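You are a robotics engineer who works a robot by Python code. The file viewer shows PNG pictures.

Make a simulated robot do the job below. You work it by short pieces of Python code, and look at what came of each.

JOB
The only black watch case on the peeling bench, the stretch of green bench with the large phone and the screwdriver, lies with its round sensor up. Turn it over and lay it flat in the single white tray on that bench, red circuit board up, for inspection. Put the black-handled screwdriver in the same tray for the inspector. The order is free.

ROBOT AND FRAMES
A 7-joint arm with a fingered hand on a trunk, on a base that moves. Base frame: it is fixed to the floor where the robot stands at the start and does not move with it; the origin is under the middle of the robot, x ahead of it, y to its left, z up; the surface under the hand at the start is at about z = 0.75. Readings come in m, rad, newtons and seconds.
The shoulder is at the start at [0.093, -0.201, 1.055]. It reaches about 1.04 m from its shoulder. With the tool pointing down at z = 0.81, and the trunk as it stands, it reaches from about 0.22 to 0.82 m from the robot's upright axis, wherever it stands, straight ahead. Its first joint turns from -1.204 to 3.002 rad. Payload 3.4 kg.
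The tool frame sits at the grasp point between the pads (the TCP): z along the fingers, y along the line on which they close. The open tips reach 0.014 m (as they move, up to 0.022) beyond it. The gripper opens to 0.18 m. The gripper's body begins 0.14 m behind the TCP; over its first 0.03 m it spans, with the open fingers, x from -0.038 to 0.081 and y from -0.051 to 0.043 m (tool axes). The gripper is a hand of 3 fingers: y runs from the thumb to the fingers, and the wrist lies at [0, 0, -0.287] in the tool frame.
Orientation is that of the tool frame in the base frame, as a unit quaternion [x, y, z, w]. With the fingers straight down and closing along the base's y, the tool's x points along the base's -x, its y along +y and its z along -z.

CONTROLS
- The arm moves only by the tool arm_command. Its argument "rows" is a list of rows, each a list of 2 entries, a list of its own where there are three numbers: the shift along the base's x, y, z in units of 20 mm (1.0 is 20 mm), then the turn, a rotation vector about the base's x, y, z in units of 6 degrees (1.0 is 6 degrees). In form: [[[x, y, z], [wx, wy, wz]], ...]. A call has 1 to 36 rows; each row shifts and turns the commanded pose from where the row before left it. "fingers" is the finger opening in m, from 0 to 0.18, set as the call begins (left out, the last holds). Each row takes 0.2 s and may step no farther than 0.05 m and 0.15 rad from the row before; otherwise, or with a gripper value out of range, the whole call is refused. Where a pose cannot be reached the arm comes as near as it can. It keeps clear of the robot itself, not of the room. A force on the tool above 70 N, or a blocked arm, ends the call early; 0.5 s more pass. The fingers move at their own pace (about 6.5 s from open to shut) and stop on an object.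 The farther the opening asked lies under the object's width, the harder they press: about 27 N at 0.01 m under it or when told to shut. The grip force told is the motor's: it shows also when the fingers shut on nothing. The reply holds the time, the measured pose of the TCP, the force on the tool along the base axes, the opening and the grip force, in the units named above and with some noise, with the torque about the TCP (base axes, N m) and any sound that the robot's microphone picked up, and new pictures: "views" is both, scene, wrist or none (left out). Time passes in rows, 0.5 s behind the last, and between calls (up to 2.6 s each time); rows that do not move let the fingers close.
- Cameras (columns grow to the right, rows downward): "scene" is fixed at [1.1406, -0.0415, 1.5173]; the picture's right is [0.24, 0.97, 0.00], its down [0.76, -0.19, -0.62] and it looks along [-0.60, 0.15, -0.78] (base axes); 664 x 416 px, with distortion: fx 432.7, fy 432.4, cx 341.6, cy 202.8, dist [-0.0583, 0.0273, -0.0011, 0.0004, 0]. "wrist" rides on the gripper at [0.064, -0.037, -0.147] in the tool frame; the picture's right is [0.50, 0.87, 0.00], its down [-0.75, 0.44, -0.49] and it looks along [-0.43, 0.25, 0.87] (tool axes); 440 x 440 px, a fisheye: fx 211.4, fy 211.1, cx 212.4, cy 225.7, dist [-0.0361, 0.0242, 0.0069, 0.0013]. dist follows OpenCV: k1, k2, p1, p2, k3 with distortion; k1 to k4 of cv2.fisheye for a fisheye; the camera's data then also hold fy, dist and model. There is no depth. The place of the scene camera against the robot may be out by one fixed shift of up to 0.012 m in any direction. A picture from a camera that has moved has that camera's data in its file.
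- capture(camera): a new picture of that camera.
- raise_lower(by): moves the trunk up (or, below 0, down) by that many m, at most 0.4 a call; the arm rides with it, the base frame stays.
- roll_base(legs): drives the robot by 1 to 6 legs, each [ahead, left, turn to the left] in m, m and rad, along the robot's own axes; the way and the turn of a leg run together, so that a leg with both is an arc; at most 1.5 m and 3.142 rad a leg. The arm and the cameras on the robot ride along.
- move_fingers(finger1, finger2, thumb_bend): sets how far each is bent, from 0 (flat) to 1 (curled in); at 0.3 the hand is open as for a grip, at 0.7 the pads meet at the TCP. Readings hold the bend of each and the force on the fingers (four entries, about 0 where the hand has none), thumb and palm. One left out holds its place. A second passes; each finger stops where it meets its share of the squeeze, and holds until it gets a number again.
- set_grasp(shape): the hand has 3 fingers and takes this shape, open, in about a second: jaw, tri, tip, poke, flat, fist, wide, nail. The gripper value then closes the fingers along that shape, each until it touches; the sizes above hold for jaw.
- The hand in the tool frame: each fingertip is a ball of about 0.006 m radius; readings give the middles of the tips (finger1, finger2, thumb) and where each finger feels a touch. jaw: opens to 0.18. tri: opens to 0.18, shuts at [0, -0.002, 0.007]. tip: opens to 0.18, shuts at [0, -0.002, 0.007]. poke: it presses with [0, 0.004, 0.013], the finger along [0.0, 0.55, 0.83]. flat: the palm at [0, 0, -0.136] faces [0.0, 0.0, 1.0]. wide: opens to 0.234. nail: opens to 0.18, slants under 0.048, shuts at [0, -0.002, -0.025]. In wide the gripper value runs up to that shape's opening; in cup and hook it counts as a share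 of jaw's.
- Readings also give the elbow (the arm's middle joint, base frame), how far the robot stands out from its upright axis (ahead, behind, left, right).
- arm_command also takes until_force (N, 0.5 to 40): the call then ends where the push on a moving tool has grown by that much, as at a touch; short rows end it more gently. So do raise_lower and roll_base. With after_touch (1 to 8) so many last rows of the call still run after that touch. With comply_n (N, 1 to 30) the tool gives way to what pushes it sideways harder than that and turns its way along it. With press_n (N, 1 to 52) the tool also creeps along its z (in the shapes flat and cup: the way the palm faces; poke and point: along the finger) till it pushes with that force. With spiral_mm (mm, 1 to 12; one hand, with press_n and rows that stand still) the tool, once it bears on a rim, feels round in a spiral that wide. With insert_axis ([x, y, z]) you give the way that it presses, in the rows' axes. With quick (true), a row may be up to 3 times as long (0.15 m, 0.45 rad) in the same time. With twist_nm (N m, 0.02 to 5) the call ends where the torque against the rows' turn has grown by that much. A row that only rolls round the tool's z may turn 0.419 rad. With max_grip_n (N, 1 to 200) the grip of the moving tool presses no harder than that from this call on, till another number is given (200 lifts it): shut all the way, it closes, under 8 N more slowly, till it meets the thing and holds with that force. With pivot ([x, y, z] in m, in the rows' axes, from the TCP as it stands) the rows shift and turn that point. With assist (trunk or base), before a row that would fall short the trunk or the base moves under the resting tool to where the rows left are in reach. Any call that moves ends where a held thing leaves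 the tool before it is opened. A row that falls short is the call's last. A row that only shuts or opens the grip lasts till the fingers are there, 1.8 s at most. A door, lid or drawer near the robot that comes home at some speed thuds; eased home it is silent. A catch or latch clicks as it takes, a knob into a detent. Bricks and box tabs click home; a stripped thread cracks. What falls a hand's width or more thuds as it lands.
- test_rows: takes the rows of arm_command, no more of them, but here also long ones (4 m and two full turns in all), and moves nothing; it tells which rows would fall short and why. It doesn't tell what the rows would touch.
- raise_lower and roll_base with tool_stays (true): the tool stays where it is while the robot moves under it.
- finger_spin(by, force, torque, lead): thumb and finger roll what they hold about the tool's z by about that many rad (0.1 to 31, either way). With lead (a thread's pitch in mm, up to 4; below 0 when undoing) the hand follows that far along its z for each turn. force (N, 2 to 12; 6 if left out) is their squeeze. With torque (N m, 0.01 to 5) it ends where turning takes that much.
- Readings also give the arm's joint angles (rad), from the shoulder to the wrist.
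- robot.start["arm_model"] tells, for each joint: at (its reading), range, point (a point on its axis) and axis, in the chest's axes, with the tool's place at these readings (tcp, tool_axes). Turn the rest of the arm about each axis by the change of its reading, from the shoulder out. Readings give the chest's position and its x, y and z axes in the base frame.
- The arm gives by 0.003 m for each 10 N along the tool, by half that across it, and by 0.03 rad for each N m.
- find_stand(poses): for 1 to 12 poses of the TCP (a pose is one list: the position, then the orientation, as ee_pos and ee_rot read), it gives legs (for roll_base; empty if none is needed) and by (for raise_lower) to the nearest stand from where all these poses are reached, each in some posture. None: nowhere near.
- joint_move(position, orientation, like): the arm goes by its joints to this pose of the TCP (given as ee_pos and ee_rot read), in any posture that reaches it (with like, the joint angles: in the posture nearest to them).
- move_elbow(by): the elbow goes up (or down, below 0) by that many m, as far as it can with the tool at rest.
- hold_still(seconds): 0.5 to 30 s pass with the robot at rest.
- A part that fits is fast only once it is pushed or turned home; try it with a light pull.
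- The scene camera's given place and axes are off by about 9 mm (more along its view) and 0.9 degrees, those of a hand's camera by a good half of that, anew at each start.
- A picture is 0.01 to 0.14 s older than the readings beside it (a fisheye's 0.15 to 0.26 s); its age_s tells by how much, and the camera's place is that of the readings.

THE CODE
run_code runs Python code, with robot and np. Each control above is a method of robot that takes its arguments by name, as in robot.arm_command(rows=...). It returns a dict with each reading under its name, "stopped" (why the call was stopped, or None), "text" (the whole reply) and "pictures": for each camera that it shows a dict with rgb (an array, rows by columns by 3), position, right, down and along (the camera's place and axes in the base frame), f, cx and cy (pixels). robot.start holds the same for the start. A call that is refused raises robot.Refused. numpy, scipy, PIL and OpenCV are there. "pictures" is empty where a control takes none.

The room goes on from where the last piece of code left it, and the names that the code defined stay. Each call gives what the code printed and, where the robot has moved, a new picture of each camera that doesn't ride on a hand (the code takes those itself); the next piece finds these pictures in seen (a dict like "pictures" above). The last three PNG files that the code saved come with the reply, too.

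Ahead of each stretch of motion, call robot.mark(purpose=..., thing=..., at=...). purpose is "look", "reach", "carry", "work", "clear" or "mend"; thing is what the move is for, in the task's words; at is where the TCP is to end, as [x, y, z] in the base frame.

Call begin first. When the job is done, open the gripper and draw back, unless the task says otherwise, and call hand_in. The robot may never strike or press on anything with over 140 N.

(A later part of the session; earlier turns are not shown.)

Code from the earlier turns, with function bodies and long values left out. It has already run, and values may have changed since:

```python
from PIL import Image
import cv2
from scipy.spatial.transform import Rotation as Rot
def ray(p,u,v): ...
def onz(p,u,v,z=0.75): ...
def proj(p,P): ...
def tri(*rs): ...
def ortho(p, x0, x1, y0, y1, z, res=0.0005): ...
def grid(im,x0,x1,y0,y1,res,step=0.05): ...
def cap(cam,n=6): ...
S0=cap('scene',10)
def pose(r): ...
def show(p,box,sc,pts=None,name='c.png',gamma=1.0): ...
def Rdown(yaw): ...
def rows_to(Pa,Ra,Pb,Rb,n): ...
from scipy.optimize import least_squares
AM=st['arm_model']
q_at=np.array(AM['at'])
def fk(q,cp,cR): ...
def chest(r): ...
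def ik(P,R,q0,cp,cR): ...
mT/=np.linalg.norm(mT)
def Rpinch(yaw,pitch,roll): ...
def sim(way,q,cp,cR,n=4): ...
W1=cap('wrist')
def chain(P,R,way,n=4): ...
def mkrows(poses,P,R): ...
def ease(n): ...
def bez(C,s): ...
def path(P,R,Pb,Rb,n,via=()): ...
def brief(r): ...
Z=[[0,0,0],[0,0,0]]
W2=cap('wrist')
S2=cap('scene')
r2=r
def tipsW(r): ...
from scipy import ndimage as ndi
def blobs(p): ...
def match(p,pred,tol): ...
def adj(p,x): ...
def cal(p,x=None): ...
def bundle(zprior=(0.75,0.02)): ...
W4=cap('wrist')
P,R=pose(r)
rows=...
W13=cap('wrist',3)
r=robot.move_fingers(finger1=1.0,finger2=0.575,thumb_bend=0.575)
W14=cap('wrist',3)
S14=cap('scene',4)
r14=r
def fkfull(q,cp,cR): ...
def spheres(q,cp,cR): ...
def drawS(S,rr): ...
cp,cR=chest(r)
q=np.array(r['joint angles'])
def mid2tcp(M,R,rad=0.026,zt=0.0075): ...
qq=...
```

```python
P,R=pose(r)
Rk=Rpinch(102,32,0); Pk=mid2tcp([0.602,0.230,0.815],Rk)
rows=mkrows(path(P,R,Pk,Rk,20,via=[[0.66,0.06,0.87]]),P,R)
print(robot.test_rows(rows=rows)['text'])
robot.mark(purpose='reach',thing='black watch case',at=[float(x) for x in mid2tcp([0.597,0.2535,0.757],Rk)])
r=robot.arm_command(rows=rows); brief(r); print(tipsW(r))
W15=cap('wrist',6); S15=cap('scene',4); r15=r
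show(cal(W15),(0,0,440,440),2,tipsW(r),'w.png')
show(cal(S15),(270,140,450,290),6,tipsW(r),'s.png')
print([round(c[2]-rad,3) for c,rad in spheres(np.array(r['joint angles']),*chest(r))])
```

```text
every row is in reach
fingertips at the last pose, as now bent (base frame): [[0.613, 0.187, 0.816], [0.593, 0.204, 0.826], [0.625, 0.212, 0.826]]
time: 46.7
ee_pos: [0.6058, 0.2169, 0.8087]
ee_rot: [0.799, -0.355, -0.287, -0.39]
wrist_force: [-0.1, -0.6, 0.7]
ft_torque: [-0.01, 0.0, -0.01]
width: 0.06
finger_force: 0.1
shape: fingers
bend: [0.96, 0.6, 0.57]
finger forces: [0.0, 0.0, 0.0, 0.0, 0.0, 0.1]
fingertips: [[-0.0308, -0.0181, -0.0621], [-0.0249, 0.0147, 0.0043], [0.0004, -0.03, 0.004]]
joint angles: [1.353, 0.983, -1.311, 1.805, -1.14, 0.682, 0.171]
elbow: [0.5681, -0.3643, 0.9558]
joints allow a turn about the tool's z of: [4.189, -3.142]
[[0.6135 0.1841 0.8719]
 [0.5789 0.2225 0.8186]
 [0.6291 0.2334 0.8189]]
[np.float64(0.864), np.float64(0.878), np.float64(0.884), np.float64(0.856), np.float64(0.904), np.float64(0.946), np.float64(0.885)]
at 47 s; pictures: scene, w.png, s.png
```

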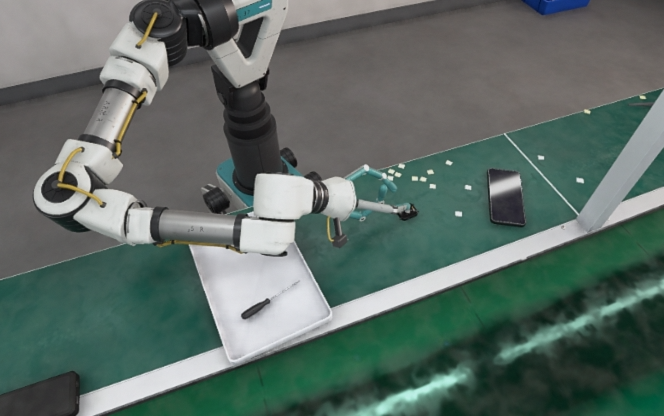

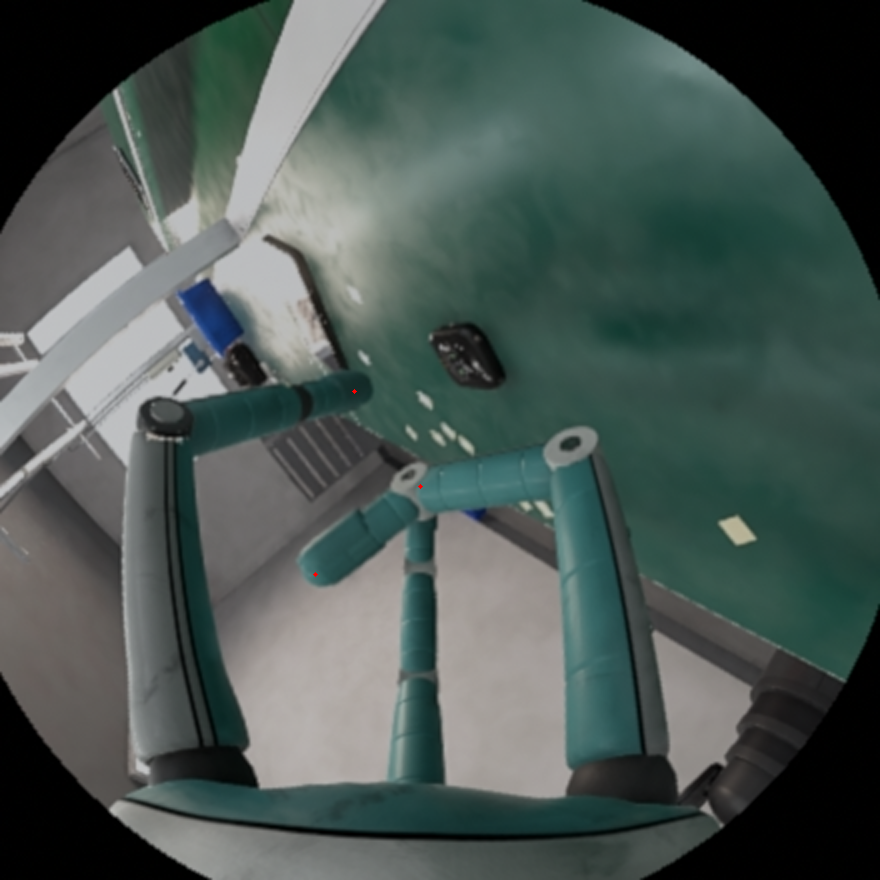

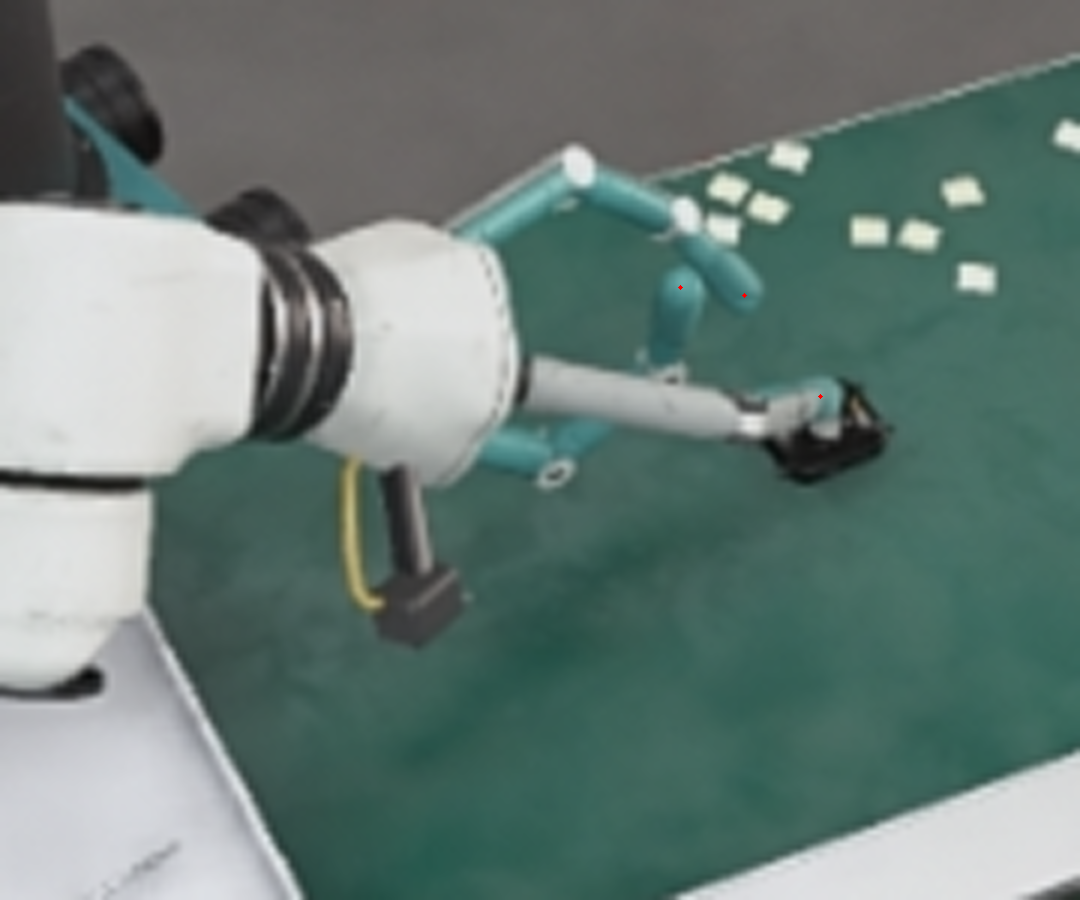

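```python
print(robot.test_rows(rows=[Z])['text'])
W16=cap('wrist',10); S16=cap('scene',4); w=cal(W16)
P,R=pose(r)
def virt(p,C,half=0.035,n=900,gamma=0.55,pts=None,hv=None):
    o=p['position']; f=np.array(C)-o; f/=np.linalg.norm(f); rt=np.cross(f,[0,0,1]); rt/=np.linalg.norm(rt); dn=np.cross(f,rt)
    hv=hv or half*0.7; m=int(n*hv/half)
    A,B=np.meshgrid(np.linspace(-half,half,n),np.linspace(-hv,hv,m))
    uv=proj(p,np.array(C)+A.reshape(-1,1)*rt+B.reshape(-1,1)*dn).astype(np.float32)
    im=cv2.remap((255*(p['rgb']/255.)**gamma).astype(np.uint8),uv[:,0].reshape(A.shape),uv[:,1].reshape(A.shape),cv2.INTER_CUBIC)
    if pts is not None:
        D=np.linalg.norm(np.array(C)-o)
        for X in pts:
            d=X-o; d=d*D/(d@f); cv2.circle(im,(int((d@rt+half)/(2*half)*n),int((d@dn+hv)/(2*hv)*m)),1,(255,0,0),-1)
    return im
Image.fromarray(virt(w,[0.597,0.2535,0.755])).save('c.png')
show(w,(0,0,440,440),2,None,'w.png')
print(w['position'])
```

```text
every row is in reach
fingertips at the last pose, as now bent (base frame): [[0.614, 0.185, 0.871], [0.579, 0.223, 0.818], [0.629, 0.235, 0.818]]
[0.6994 0.0864 0.8552]
at 47 s; pictures: scene, c.png, w.png
```

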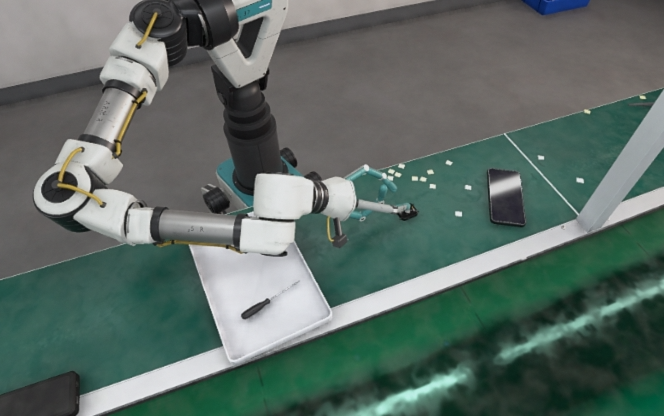

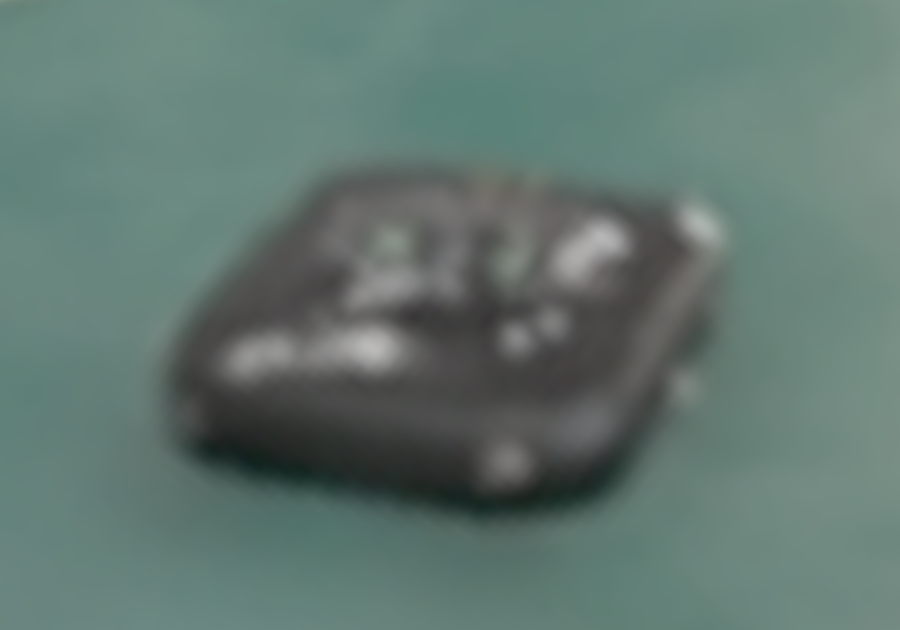

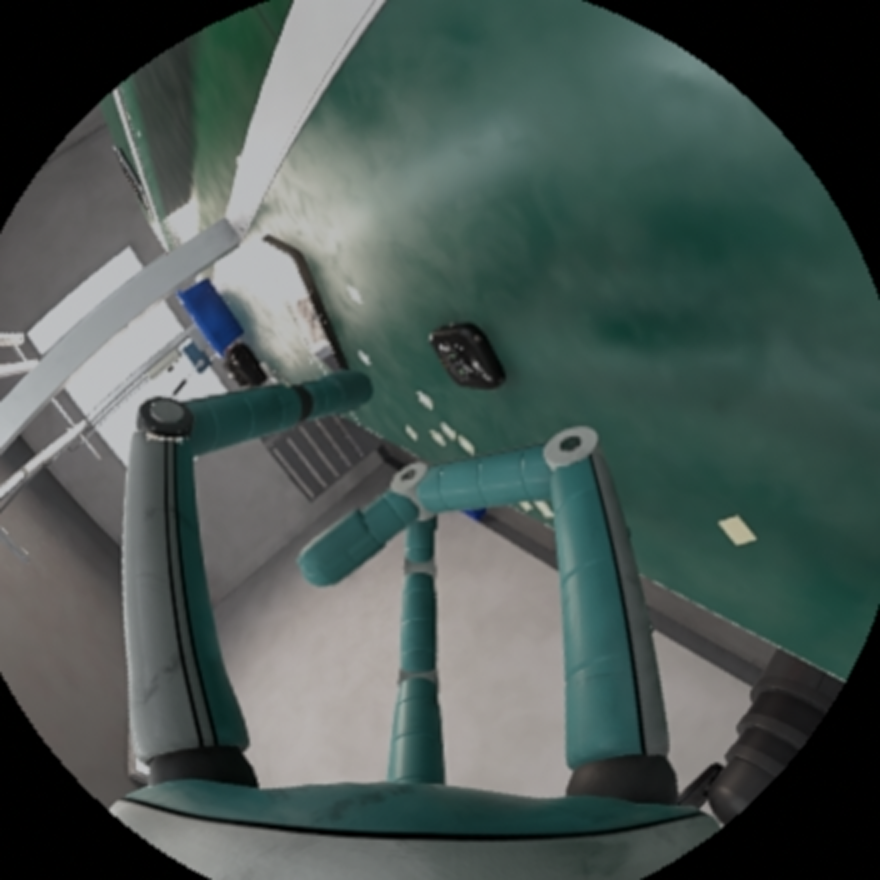

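```python
e1=np.array([0.866,0.5,0]); n1=np.array([0.5,-0.866,0])
for nm,(u,v),off in [('knuckle',(570,443),0.008),('distal',(408,476),0.007)]:
    o,d=ray(w,u/2,v/2); o=R.inv().apply(o-P); d=R.inv().apply(d); X=o+d*(off-o@n1)/(d@n1)-off*n1
    print(nm,'radial',X@e1,'z',X[2],'height over tips',(P+R.apply(X))[2]-0.8187)
views=[cal(p) for p in (W1,W2,W4,W16,S0)]
Cw=np.array([0.597,0.2535,0.755])
ang=np.radians(np.arange(0,360,7.5)); D=np.stack([np.cos(ang),np.sin(ang)],1)
sup=[];ims=[]
for p in views:
    u,v=np.round(proj(p,Cw)[0]).astype(int); h=32; sc=8
    a=cv2.resize(p['rgb'][v-h:v+h,u-h:u+h].astype(np.float32),None,fx=sc,fy=sc,interpolation=cv2.INTER_CUBIC)
    g=a[...,1]; rad=0.03/np.linalg.norm(p['position']-Cw)*p['f']*sc
    yy,xx=np.mgrid[:g.shape[0],:g.shape[1]]; rr_=np.hypot(xx-h*sc,yy-h*sc)
    bg=np.median(g[(rr_>rad*0.9)&(rr_<rad*1.1)])
    m=((g<0.5*(bg*0.9+25))|((a[...,1]-a[...,0])<4))&(rr_<rad*1.05)
    m=ndi.binary_fill_holes(m); m=cv2.morphologyEx(m.astype(np.uint8),cv2.MORPH_OPEN,cv2.getStructuringElement(cv2.MORPH_ELLIPSE,(33,33)))
    ys,xs=np.nonzero(m); pts=np.stack([(xs+.5)/sc-.5+u-h,(ys+.5)/sc-.5+v-h],1)
    sup.append((pts@D.T).max(0)); ims.append((a,u-h,v-h,m))
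def wmodel(x):
    cx,cy,yaw,L,Wd,cr,h1,h2,h3=x[:9]; out=[]
    t=np.radians(np.arange(5,360,10))
    for ins,z in((0.0005,0),(0,0.001),(0,h1),(0.003,h2)):
        out.append(np.stack([np.sign(np.cos(t))*(L-cr)+(cr-ins)*np.cos(t),np.sign(np.sin(t))*(Wd-cr)+(cr-ins)*np.sin(t),np.full(len(t),z)],1))
    out.append(np.stack([0.008*np.cos(t),0.008*np.sin(t),np.full(len(t),h3)],1))
    return Rot.from_euler('z',yaw).apply(np.vstack(out))+[cx,cy,0.75]
def f(x):
    M=wmodel(x); res=[]
    for i,p in enumerate(views):
        res+=list((((proj(p,M)+x[9+2*i:11+2*i]*1000)@D.T).max(0)-sup[i])/0.7)
    return np.r_[res,x[9:]*1000/0.7,(x[8]-x[7]-0.0015)/0.001]
s=least_squares(f,np.r_[0.597,0.2535,np.radians(102),0.0205,0.017,0.007,0.007,0.009,0.011,np.zeros(10)],x_scale=0.001,loss='soft_l1')
XW=s.x; print(XW[:2],np.degrees(XW[2]),XW[3:9]*1000,XW[9:]*1000,np.sqrt(np.mean(s.fun**2)))
out=[]
for i,(a,u0,v0,m) in enumerate(ims):
    im=(255*(np.clip(a,0,255)/255)**0.6).astype(np.uint8)
    cv2.drawContours(im,cv2.findContours(m,cv2.RETR_EXTERNAL,cv2.CHAIN_APPROX_NONE)[0],-1,(255,255,0),1)
    for uu,vv in proj(views[i],wmodel(XW))+XW[9+2*i:11+2*i]*1000: cv2.circle(im,(int((uu-u0+.5)*8),int((vv-v0+.5)*8)),1,(255,0,0),-1)
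    out.append(im)
Image.fromarray(np.vstack([np.hstack(out[:2]),np.hstack(out[2:4])])).save('c.png')
Image.fromarray(virt(views[2],Cw)).save('c2.png')
```

```text
knuckle radial 0.04631296721954831 z -0.06611966825573448 height over tips -0.014178513367865464
distal radial 0.001006948908512261 z -0.04408625208414339 height over tips 0.012536107296468812
[0.5978 0.2531] 101.6489506669939 [22.8799 18.428  12.5721  4.8426  8.8516 10.3516] [ 0.4277 -1.0505 -0.4959  0.7065  0.3927 -1.1493  0.476   0.3949 -0.3751
 -0.3039] 0.5431678681652901
at 47 s; pictures: c.png, c2.png
```

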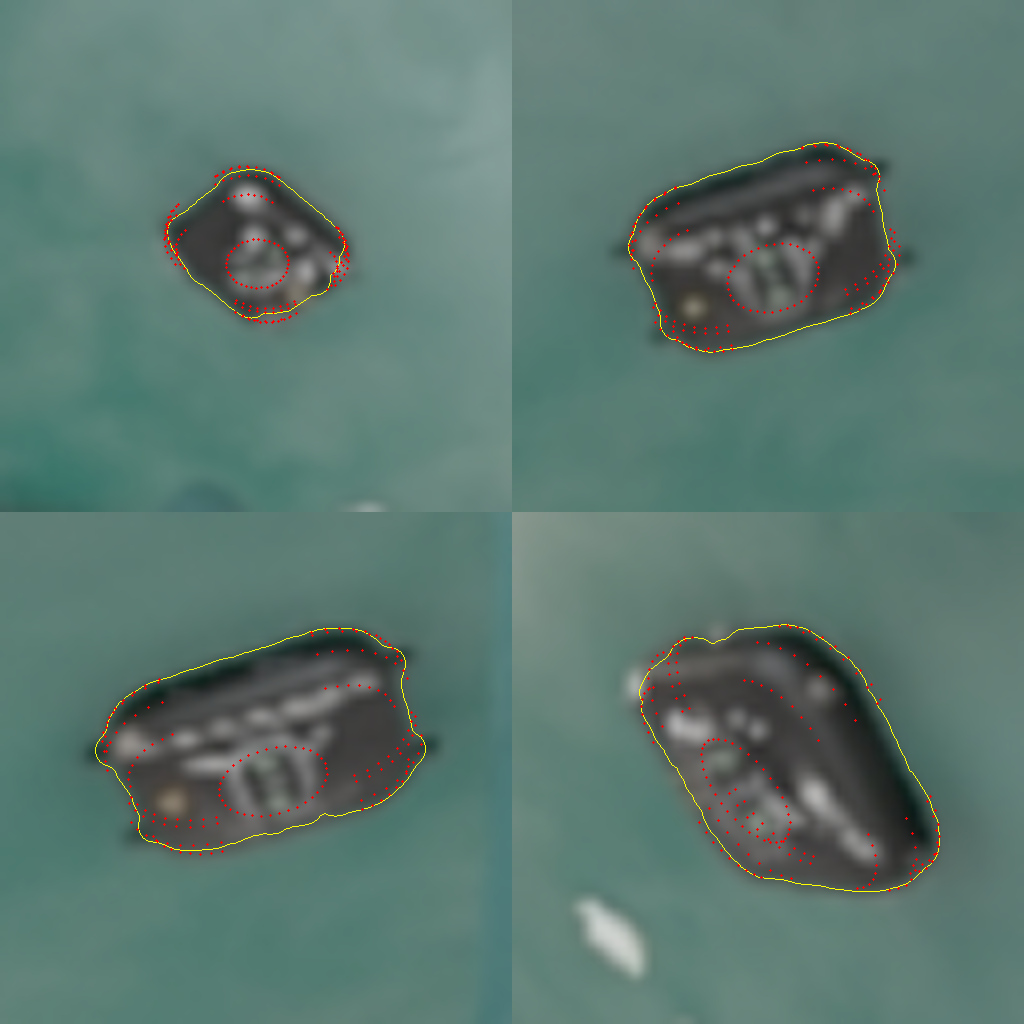

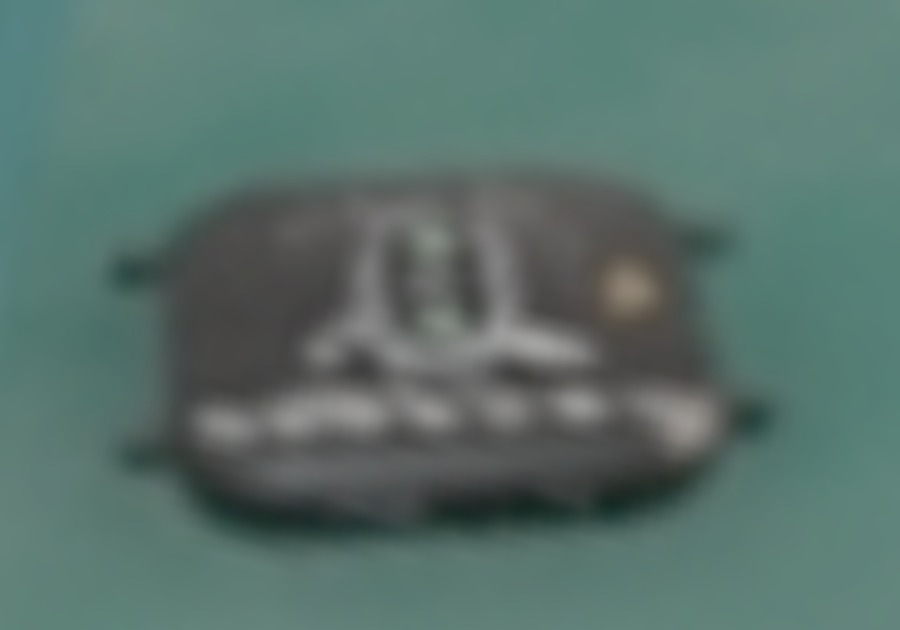

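```python
P,R=pose(r)
Rk=Rpinch(101.7,44,0); Pk=mid2tcp([0.5978,0.2535,0.770],Rk,rad=0.0295,zt=0.0042)
r=robot.arm_command(rows=mkrows(path(P,R,Pk,Rk,10,via=[Pk+[0,0,0.025]]),P,R)+[Z],max_grip_n=4); brief(r); print(Pk,tipsW(r))
W17=cap('wrist',10); S17=cap('scene',6); r17=r
Image.fromarray(virt(cal(W17),[0.5978,0.2535,0.762],half=0.045,pts=np.vstack([tipsW(r),wmodel(XW)[72:108:2]]))).save('c.png')
Image.fromarray(virt(cal(S17),[0.5978,0.2535,0.762],half=0.06,pts=np.vstack([tipsW(r),wmodel(XW)[72:108:2]]))).save('c2.png')
show(cal(W17),(0,0,440,440),2,tipsW(r),'w.png')
```

```text
time: 49.4
ee_pos: [0.6007, 0.2422, 0.7626]
ee_rot: [0.839, -0.375, -0.23, -0.32]
wrist_force: [-0.6, -0.2, 0.5]
ft_torque: [-0.01, -0.02, -0.03]
width: 0.0722
finger_force: 0.1
shape: fingers
bend: [1.0, 0.57, 0.57]
finger forces: [0.0, 0.0, 0.0, 0.0, 0.1, 0.0]
fingertips: [[-0.0384, -0.022, -0.0696], [-0.0301, 0.0172, 0.0074], [0.0012, -0.0349, 0.0071]]
joint angles: [1.515, 0.853, -1.466, 1.744, -1.367, 0.763, 0.436]
elbow: [0.5928, -0.3173, 0.9751]
joints allow a turn about the tool's z of: [3.665, -3.316]
[0.6005 0.2405 0.7623] [[0.6044 0.2226 0.8426]
 [0.5678 0.2531 0.7701]
 [0.6275 0.2646 0.7697]]
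at 49 s; pictures: scene, c.png, c2.png, w.png
```

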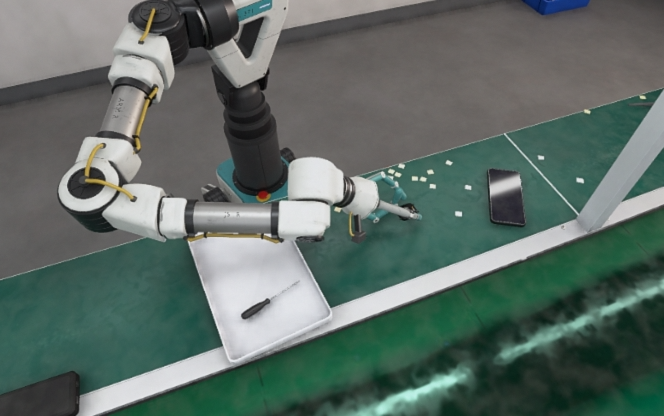

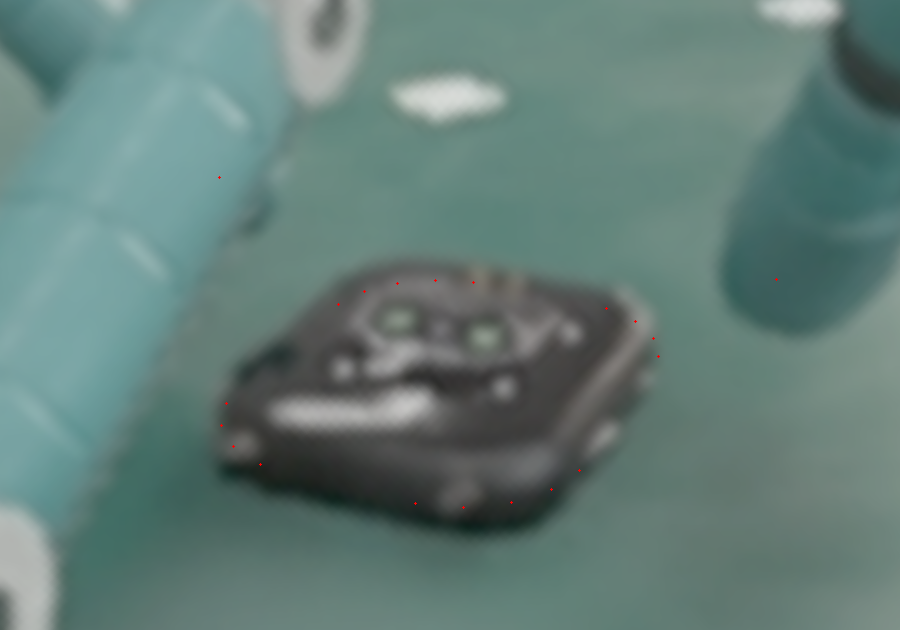

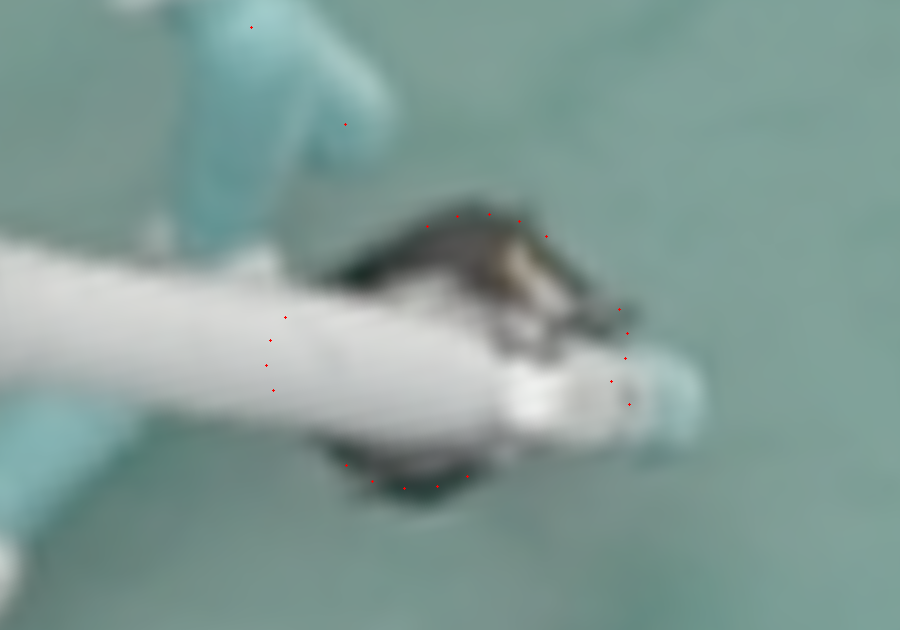

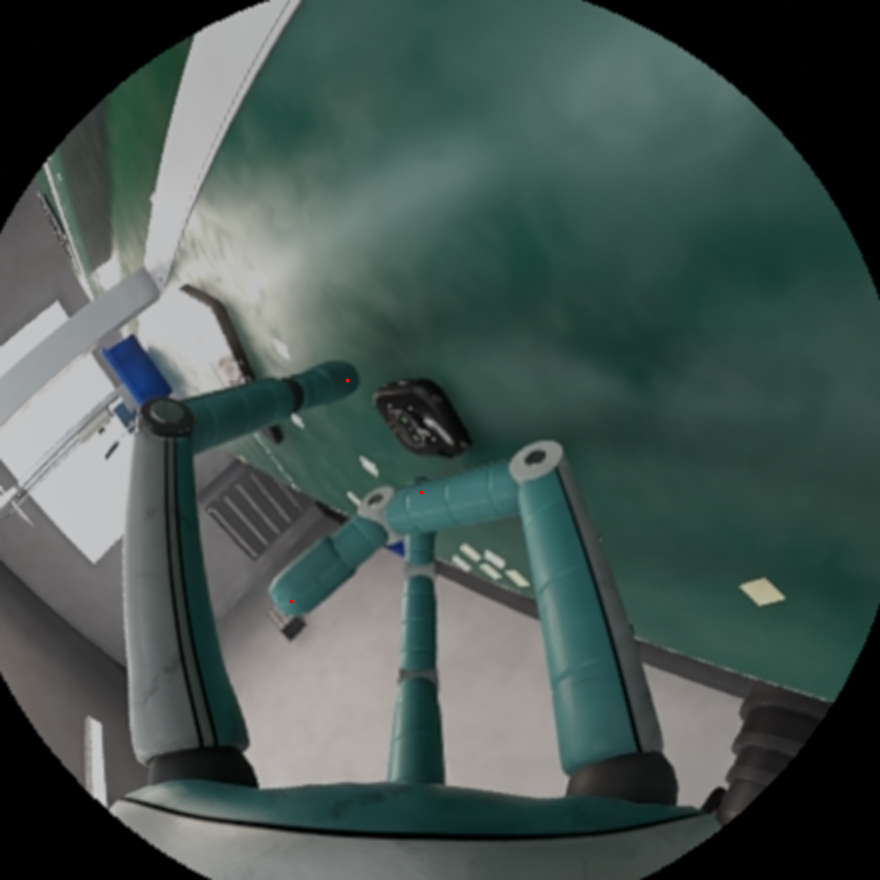

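```python
P,R=pose(r); w=cal(W17)
for nm,(u,v),off in [('knuckle',(536,458),0.007),('distal',(376,499),0.006)]:
    o,d=ray(w,u/2,v/2); o=R.inv().apply(o-P); d=R.inv().apply(d); X=o+d*(off-o@n1)/(d@n1)-off*n1
    print(nm,'radial',X@e1,'z',X[2],'dist',np.linalg.norm(X+off*n1-o))
    if nm=='knuckle': KN=X
for a in (36,38,40,42,44):
    Rk=Rpinch(101.7,a,0); Pk=mid2tcp([0.5978,0.2535,0.7563],Rk,rad=0.035,zt=0.0073)
    print(a,'knuckle centre over bench',(Pk+Rk.apply(KN))[2]-0.75,'cam',(Pk+Rk.apply([0.064,-0.037,-0.147]))[2]-0.75)
Image.fromarray(virt(w,[0.5978,0.2535,0.756],half=0.028,gamma=0.45)).save('c.png')
```

```text
knuckle radial 0.036252441025945756 z -0.06326402669393423 dist 0.10241843730556306
distal radial -0.011646027263423921 z -0.04605259445476566 dist 0.12737137752381636
36 knuckle centre over bench 0.004289210698146806 cam 0.052964666318021436
38 knuckle centre over bench 0.007385422716615464 cam 0.05840922824413253
40 knuckle centre over bench 0.010480312314700369 cam 0.06379030310243938
42 knuckle centre over bench 0.013570108846157614 cam 0.06910133488211823
44 knuckle centre over bench 0.01665104786986016 cam 0.0743358529090472
at 49 s; pictures: c.png
```

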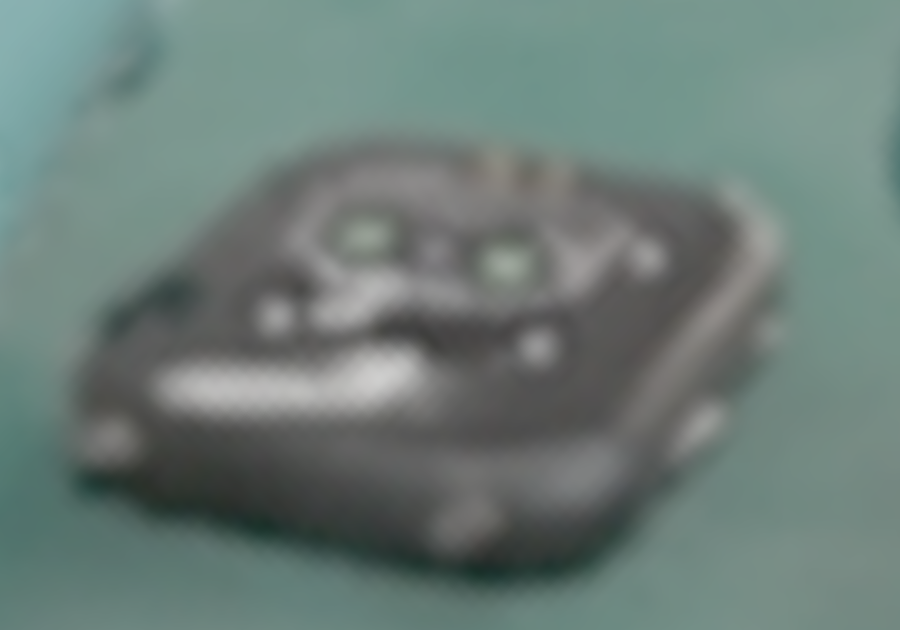

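```python
Rk=Rpinch(101.7,41,0); Pk=mid2tcp([0.5970,0.2562,0.760],Rk,rad=0.035,zt=0.0073)
rows=mkrows(path(P,R,Pk,Rk,4),P,R)+[[[0,0,-0.04],[0,0,0]]]*9+[[[0,0,0.1],[0,0,0]]]
r=robot.arm_command(rows=rows,until_force=2.0,after_touch=1); brief(r); print(Pk,tipsW(r))
W18=cap('wrist',8); r18=r
Image.fromarray(virt(cal(W18),[0.5978,0.2535,0.758],half=0.045,pts=np.vstack([tipsW(r),wmodel(XW)[72:108:2]]))).save('c.png')
```

```text
time: 53.0
ee_pos: [0.6004, 0.2391, 0.7491]
ee_rot: [0.831, -0.372, -0.242, -0.335]
wrist_force: [0.5, -0.8, 0.3]
ft_torque: [0.0, 0.0, 0.01]
width: 0.0723
finger_force: 0.3
shape: fingers
bend: [1.0, 0.57, 0.57]
finger forces: [0.0, 0.6, 0.0, 0.0, 0.0, 0.1]
fingertips: [[-0.0384, -0.022, -0.0696], [-0.0312, 0.0193, 0.0084], [-0.0007, -0.0343, 0.0072]]
touch: [-, [-0.0288, 0.024, 0.0146], -]
joint angles: [1.452, 0.873, -1.449, 1.744, -1.339, 0.712, 0.365]
elbow: [0.5872, -0.3244, 0.9577]
joints allow a turn about the tool's z of: [6.109, -3.316]
a touch in row 11; it went on from row 14
[0.6004 0.2396 0.7516] [[0.605  0.2163 0.8282]
 [0.5651 0.2499 0.7566]
 [0.6256 0.2618 0.7577]]
at 53 s; pictures: scene, c.png
```

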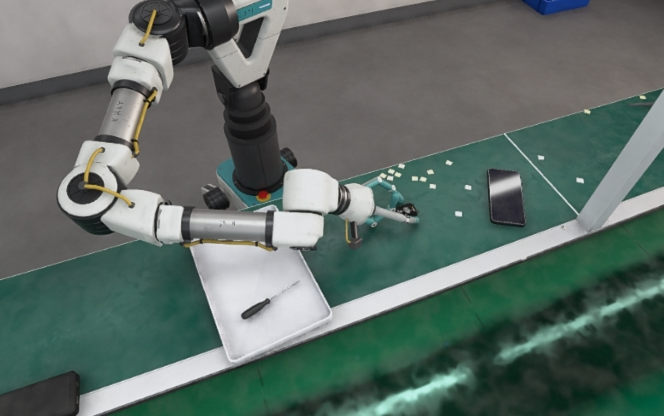

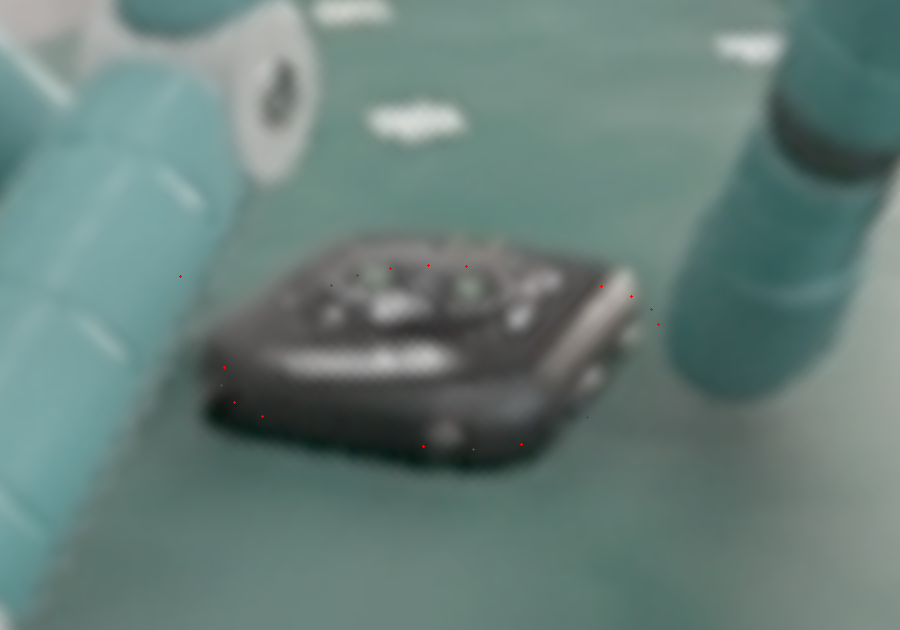

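```python
r=robot.arm_command(rows=[[[0.05,0.02,0.09],[0,0,0]]])
r=robot.move_fingers(finger2=0.645,thumb_bend=0.645); brief(r); print(tipsW(r)); print(r.get('touch'))
def touchW(r):
    P,R=pose(r); T=tipsW(r)
    for i,t in enumerate(r.get('touch') or []):
        if isinstance(t,(list,tuple,np.ndarray)) and len(t)==3: X=P+R.apply(t); print(' touch',i,X,'from tip mm',np.round((X-T[i])*1000,1))
try: touchW(r)
except Exception as e: print(e)
W19=cap('wrist',6); r19=r
Image.fromarray(virt(cal(W19),[0.5978,0.2535,0.758],half=0.045,pts=np.vstack([tipsW(r),wmodel(XW)[72:108:2]]))).save('c.png')
```

```text
time: 55.2
ee_pos: [0.6012, 0.2391, 0.7527]
ee_rot: [0.831, -0.371, -0.242, -0.336]
wrist_force: [0.4, -0.3, 0.9]
mean force: [0.09, 0.03, 0.12]
ft_torque: [0.01, 0.0, 0.02]
width: 0.0714
finger_force: 0.9
shape: fingers
bend: [1.0, 0.58, 0.62]
finger forces: [0.0, 0.0, 0.0, 0.1, 0.9, 0.0]
fingertips: [[-0.0384, -0.022, -0.0696], [-0.0282, 0.0186, 0.0081], [0.0002, -0.0248, 0.0079]]
touch: [-, -, [0.003, -0.0257, 0.0136]]
joint angles: [1.456, 0.871, -1.445, 1.74, -1.335, 0.716, 0.365]
elbow: [0.588, -0.3203, 0.9663]
[[0.6057 0.2161 0.8318]
 [0.5683 0.2486 0.7587]
 [0.6194 0.2572 0.7568]]
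[None, None, [0.003, -0.0257, 0.0136]]
 touch 2 [0.621  0.2606 0.7516] from tip mm [ 1.5  3.4 -5.2]
at 55 s; pictures: scene, c.png
```

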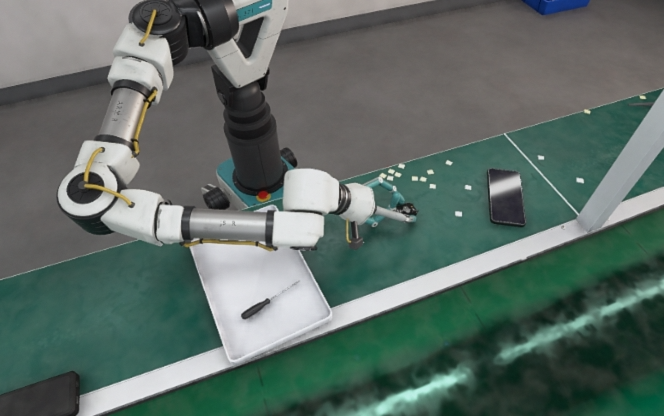

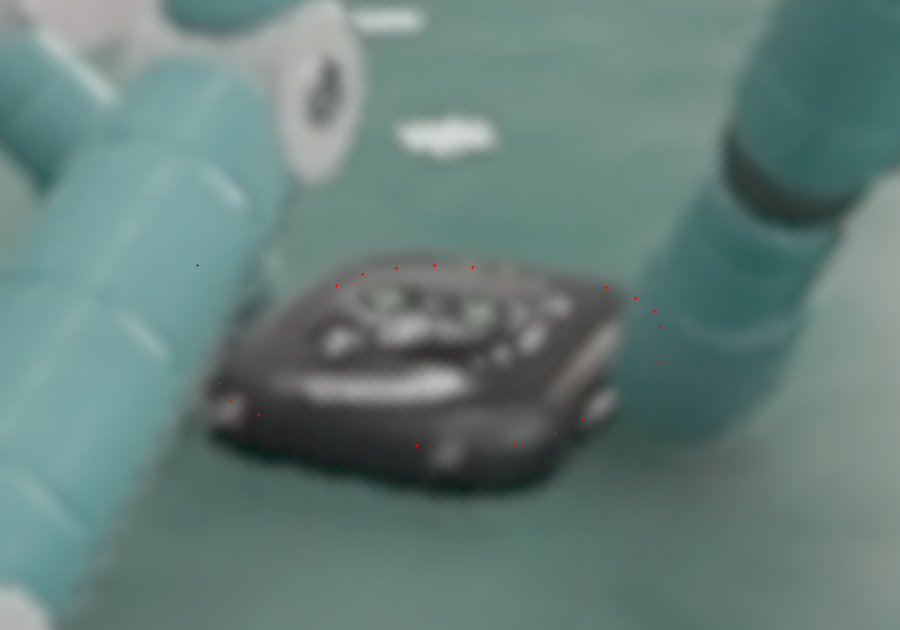

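```python
r=robot.hold_still(seconds=1.2); brief(r); print(tipsW(r)); touchW(r)
W19=cap('wrist',6); r19=r
Image.fromarray(virt(cal(W19),[0.5978,0.2535,0.758],half=0.045,pts=np.vstack([tipsW(r),wmodel(XW)[72:108:2]]))).save('c.png')
```

```text
time: 56.6
ee_pos: [0.6023, 0.2406, 0.7522]
ee_rot: [0.831, -0.371, -0.241, -0.338]
wrist_force: [1.3, 1.0, 4.2]
mean force: [1.26, 0.75, 2.53]
ft_torque: [0.1, -0.08, 0.01]
width: 0.0715
finger_force: 1.9
shape: fingers
bend: [1.0, 0.58, 0.64]
finger forces: [0.1, 0.5, 0.0, 0.0, 3.8, 0.0]
fingertips: [[-0.0384, -0.022, -0.0696], [-0.0282, 0.0186, 0.0081], [-0.0006, -0.0204, 0.0079]]
touch: [-, [-0.0237, 0.015, 0.0088], [0.0025, -0.0218, 0.0142]]
joint angles: [1.456, 0.871, -1.445, 1.74, -1.337, 0.714, 0.363]
elbow: [0.588, -0.3203, 0.9663]
[[0.6065 0.2174 0.8312]
 [0.5694 0.2501 0.7581]
 [0.6166 0.2568 0.7552]]
 touch 1 [0.5749 0.2504 0.7561] from tip mm [ 5.4  0.3 -2. ]
 touch 2 [0.6187 0.2608 0.7496] from tip mm [ 2.   4.  -5.6]
at 57 s; pictures: scene, c.png
```

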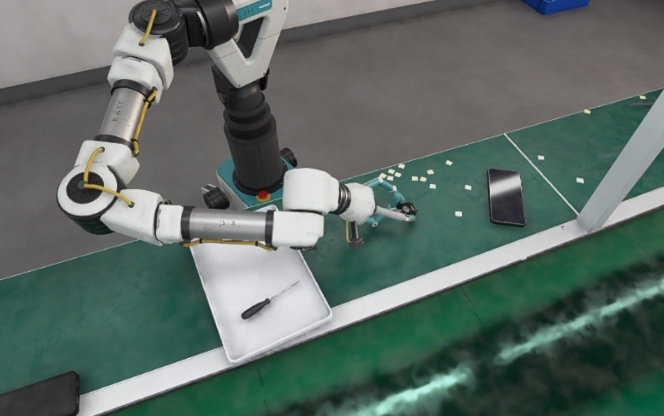

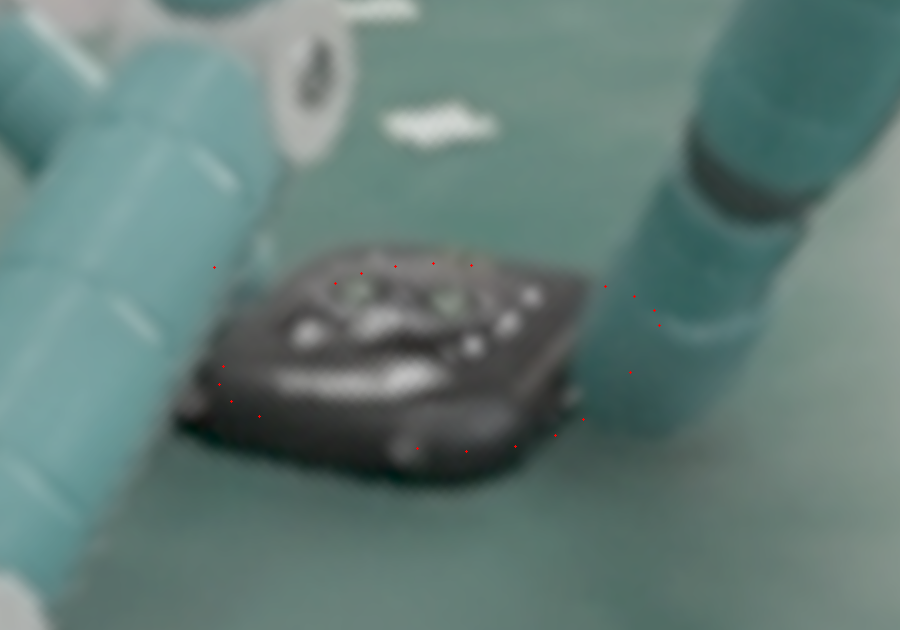

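```python
P,R=pose(r); T=tipsW(r); piv=T[2]+0.25*(T[1]-T[2])
h=np.array([np.cos(np.radians(101.7)),np.sin(np.radians(101.7)),0]); dR=Rot.from_rotvec(-np.radians(2.8)*h)
r=robot.arm_command(rows=mkrows(path(P,R,piv+dR.apply(P-piv),dR*R,2),P,R)); print(r['finger forces'],r['wrist_force'],tipsW(r)); touchW(r)
r=robot.move_fingers(finger2=0.63); brief(r); print(tipsW(r)); touchW(r)
W20=cap('wrist',6); S20=cap('scene',4); r20=r
Image.fromarray(virt(cal(W20),[0.5978,0.2535,0.758],half=0.045,pts=tipsW(r))).save('c.png')
Image.fromarray(virt(cal(S20),[0.5978,0.2535,0.758],half=0.06,pts=tipsW(r))).save('c2.png')
```

```text
[0.0, 1.5, 0.1, 0.0, 3.2, 0.0] [-0.2, 0.2, 2.8] [[0.6028 0.2161 0.8312]
 [0.5701 0.2509 0.7582]
 [0.6161 0.2561 0.7559]]
 touch 1 [0.5732 0.2512 0.757 ] from tip mm [ 3.1  0.3 -1.2]
 touch 2 [0.6169 0.2579 0.7526] from tip mm [ 0.8  1.8 -3.3]
time: 58.4
ee_pos: [0.6017, 0.2398, 0.7521]
ee_rot: [0.834, -0.363, -0.225, -0.349]
wrist_force: [0.8, 0.8, 3.0]
mean force: [0.68, 0.54, 2.71]
ft_torque: [0.06, -0.01, 0.06]
width: 0.0715
finger_force: 3.1
shape: fingers
bend: [1.0, 0.58, 0.64]
finger forces: [0.1, 2.5, 0.0, 0.0, 3.7, 0.1]
fingertips: [[-0.0384, -0.022, -0.0696], [-0.0289, 0.0167, 0.0072], [-0.0006, -0.0204, 0.0079]]
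touch: [-, [-0.0248, 0.0141, 0.0086], [0.0012, -0.0195, 0.0108]]
joint angles: [1.461, 0.88, -1.452, 1.766, -1.388, 0.689, 0.384]
elbow: [0.5874, -0.3256, 0.9634]
[[0.6026 0.216  0.8311]
 [0.5697 0.2499 0.7586]
 [0.6159 0.256  0.7558]]
 touch 1 [0.5741 0.2504 0.7562] from tip mm [ 4.4  0.5 -2.4]
 touch 2 [0.616  0.2569 0.7524] from tip mm [ 0.1  0.9 -3.4]
at 58 s; pictures: scene, c.png, c2.png
```

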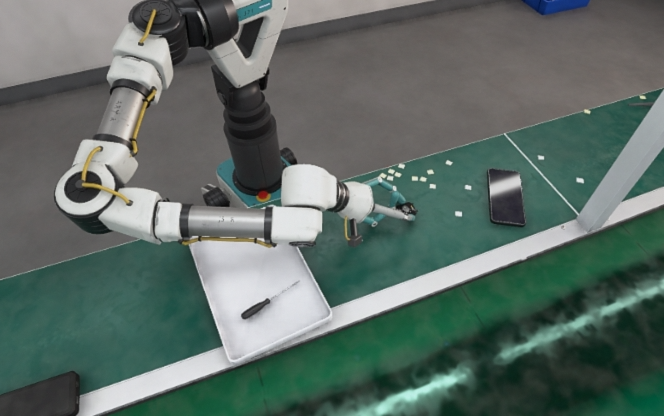

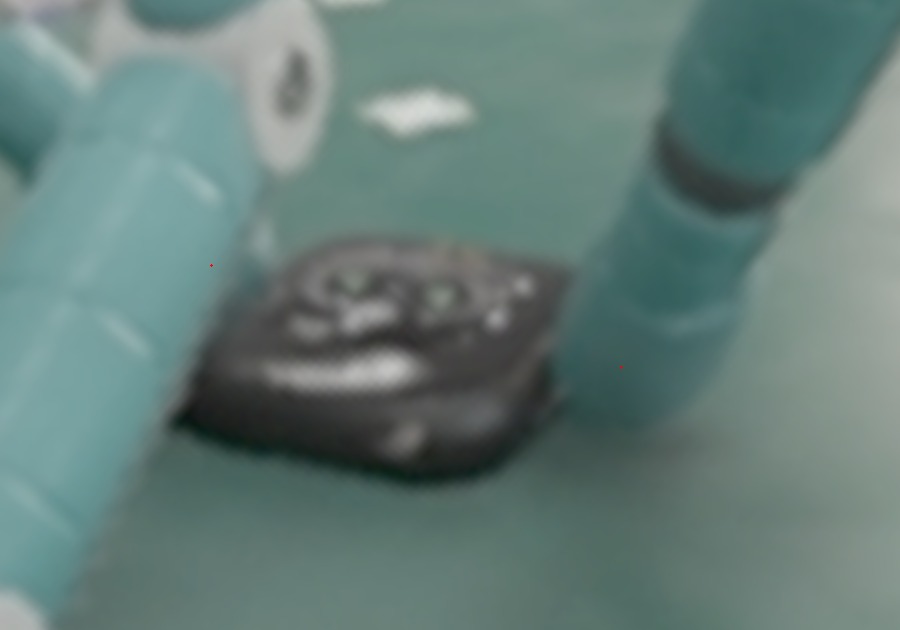

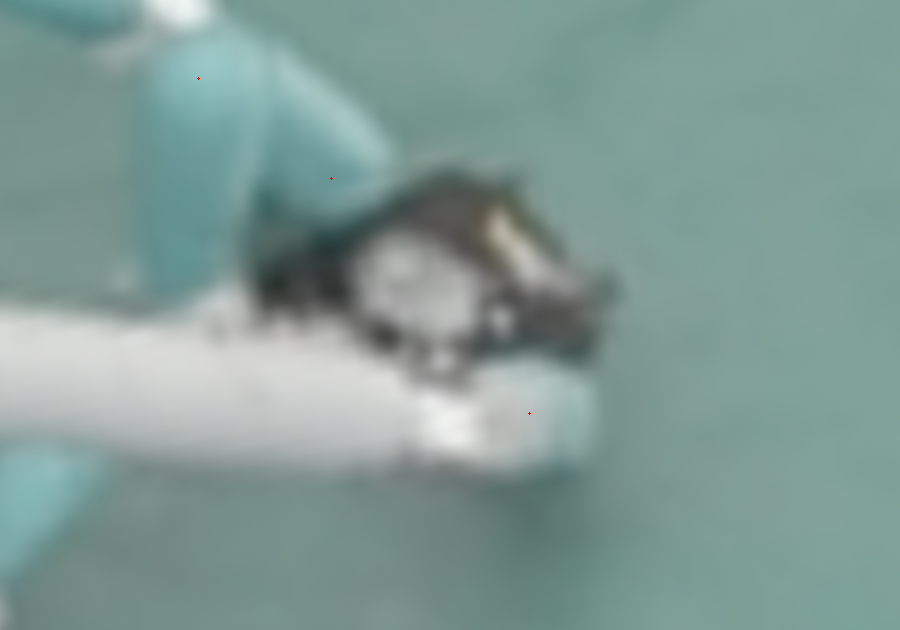

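```python
robot.mark(purpose='carry',thing='black watch case',at=[0.64,-0.07,0.78])
r=robot.arm_command(rows=[[[0,0,d],[0,0,0]] for d in (0.15,0.3,0.35)]); brief(r); print(tipsW(r)); touchW(r)
W21=cap('wrist',6); S21=cap('scene',4); r21=r
T=tipsW(r); M=(T[1]+T[2])/2; print(np.linalg.norm(T[1]-T[2]))
Image.fromarray(virt(cal(W21),M,half=0.045,pts=tipsW(r))).save('c.png')
Image.fromarray(virt(cal(S21),M,half=0.06,pts=tipsW(r))).save('c2.png')
```

```text
time: 59.6
ee_pos: [0.6025, 0.2403, 0.7669]
ee_rot: [0.836, -0.363, -0.224, -0.347]
wrist_force: [0.0, 0.0, 0.5]
ft_torque: [-0.03, -0.01, -0.01]
width: 0.0709
finger_force: 0.1
shape: fingers
bend: [1.0, 0.6, 0.65]
finger forces: [0.0, 0.1, 0.0, 0.0, 0.0, 0.0]
fingertips: [[-0.0384, -0.022, -0.0696], [-0.0246, 0.0129, 0.0082], [0.0004, -0.0157, 0.0061]]
joint angles: [1.485, 0.883, -1.443, 1.777, -1.384, 0.714, 0.405]
elbow: [0.5895, -0.3266, 0.9731]
joints allow a turn about the tool's z of: [5.061, -3.316]
stopped in row 3: the held thing left the tool; the commanded pose is now the measured one
[[0.6033 0.2169 0.846 ]
 [0.576  0.2511 0.7715]
 [0.614  0.2524 0.7692]]
0.03804431626406232
at 60 s; pictures: scene, c.png, c2.png
```

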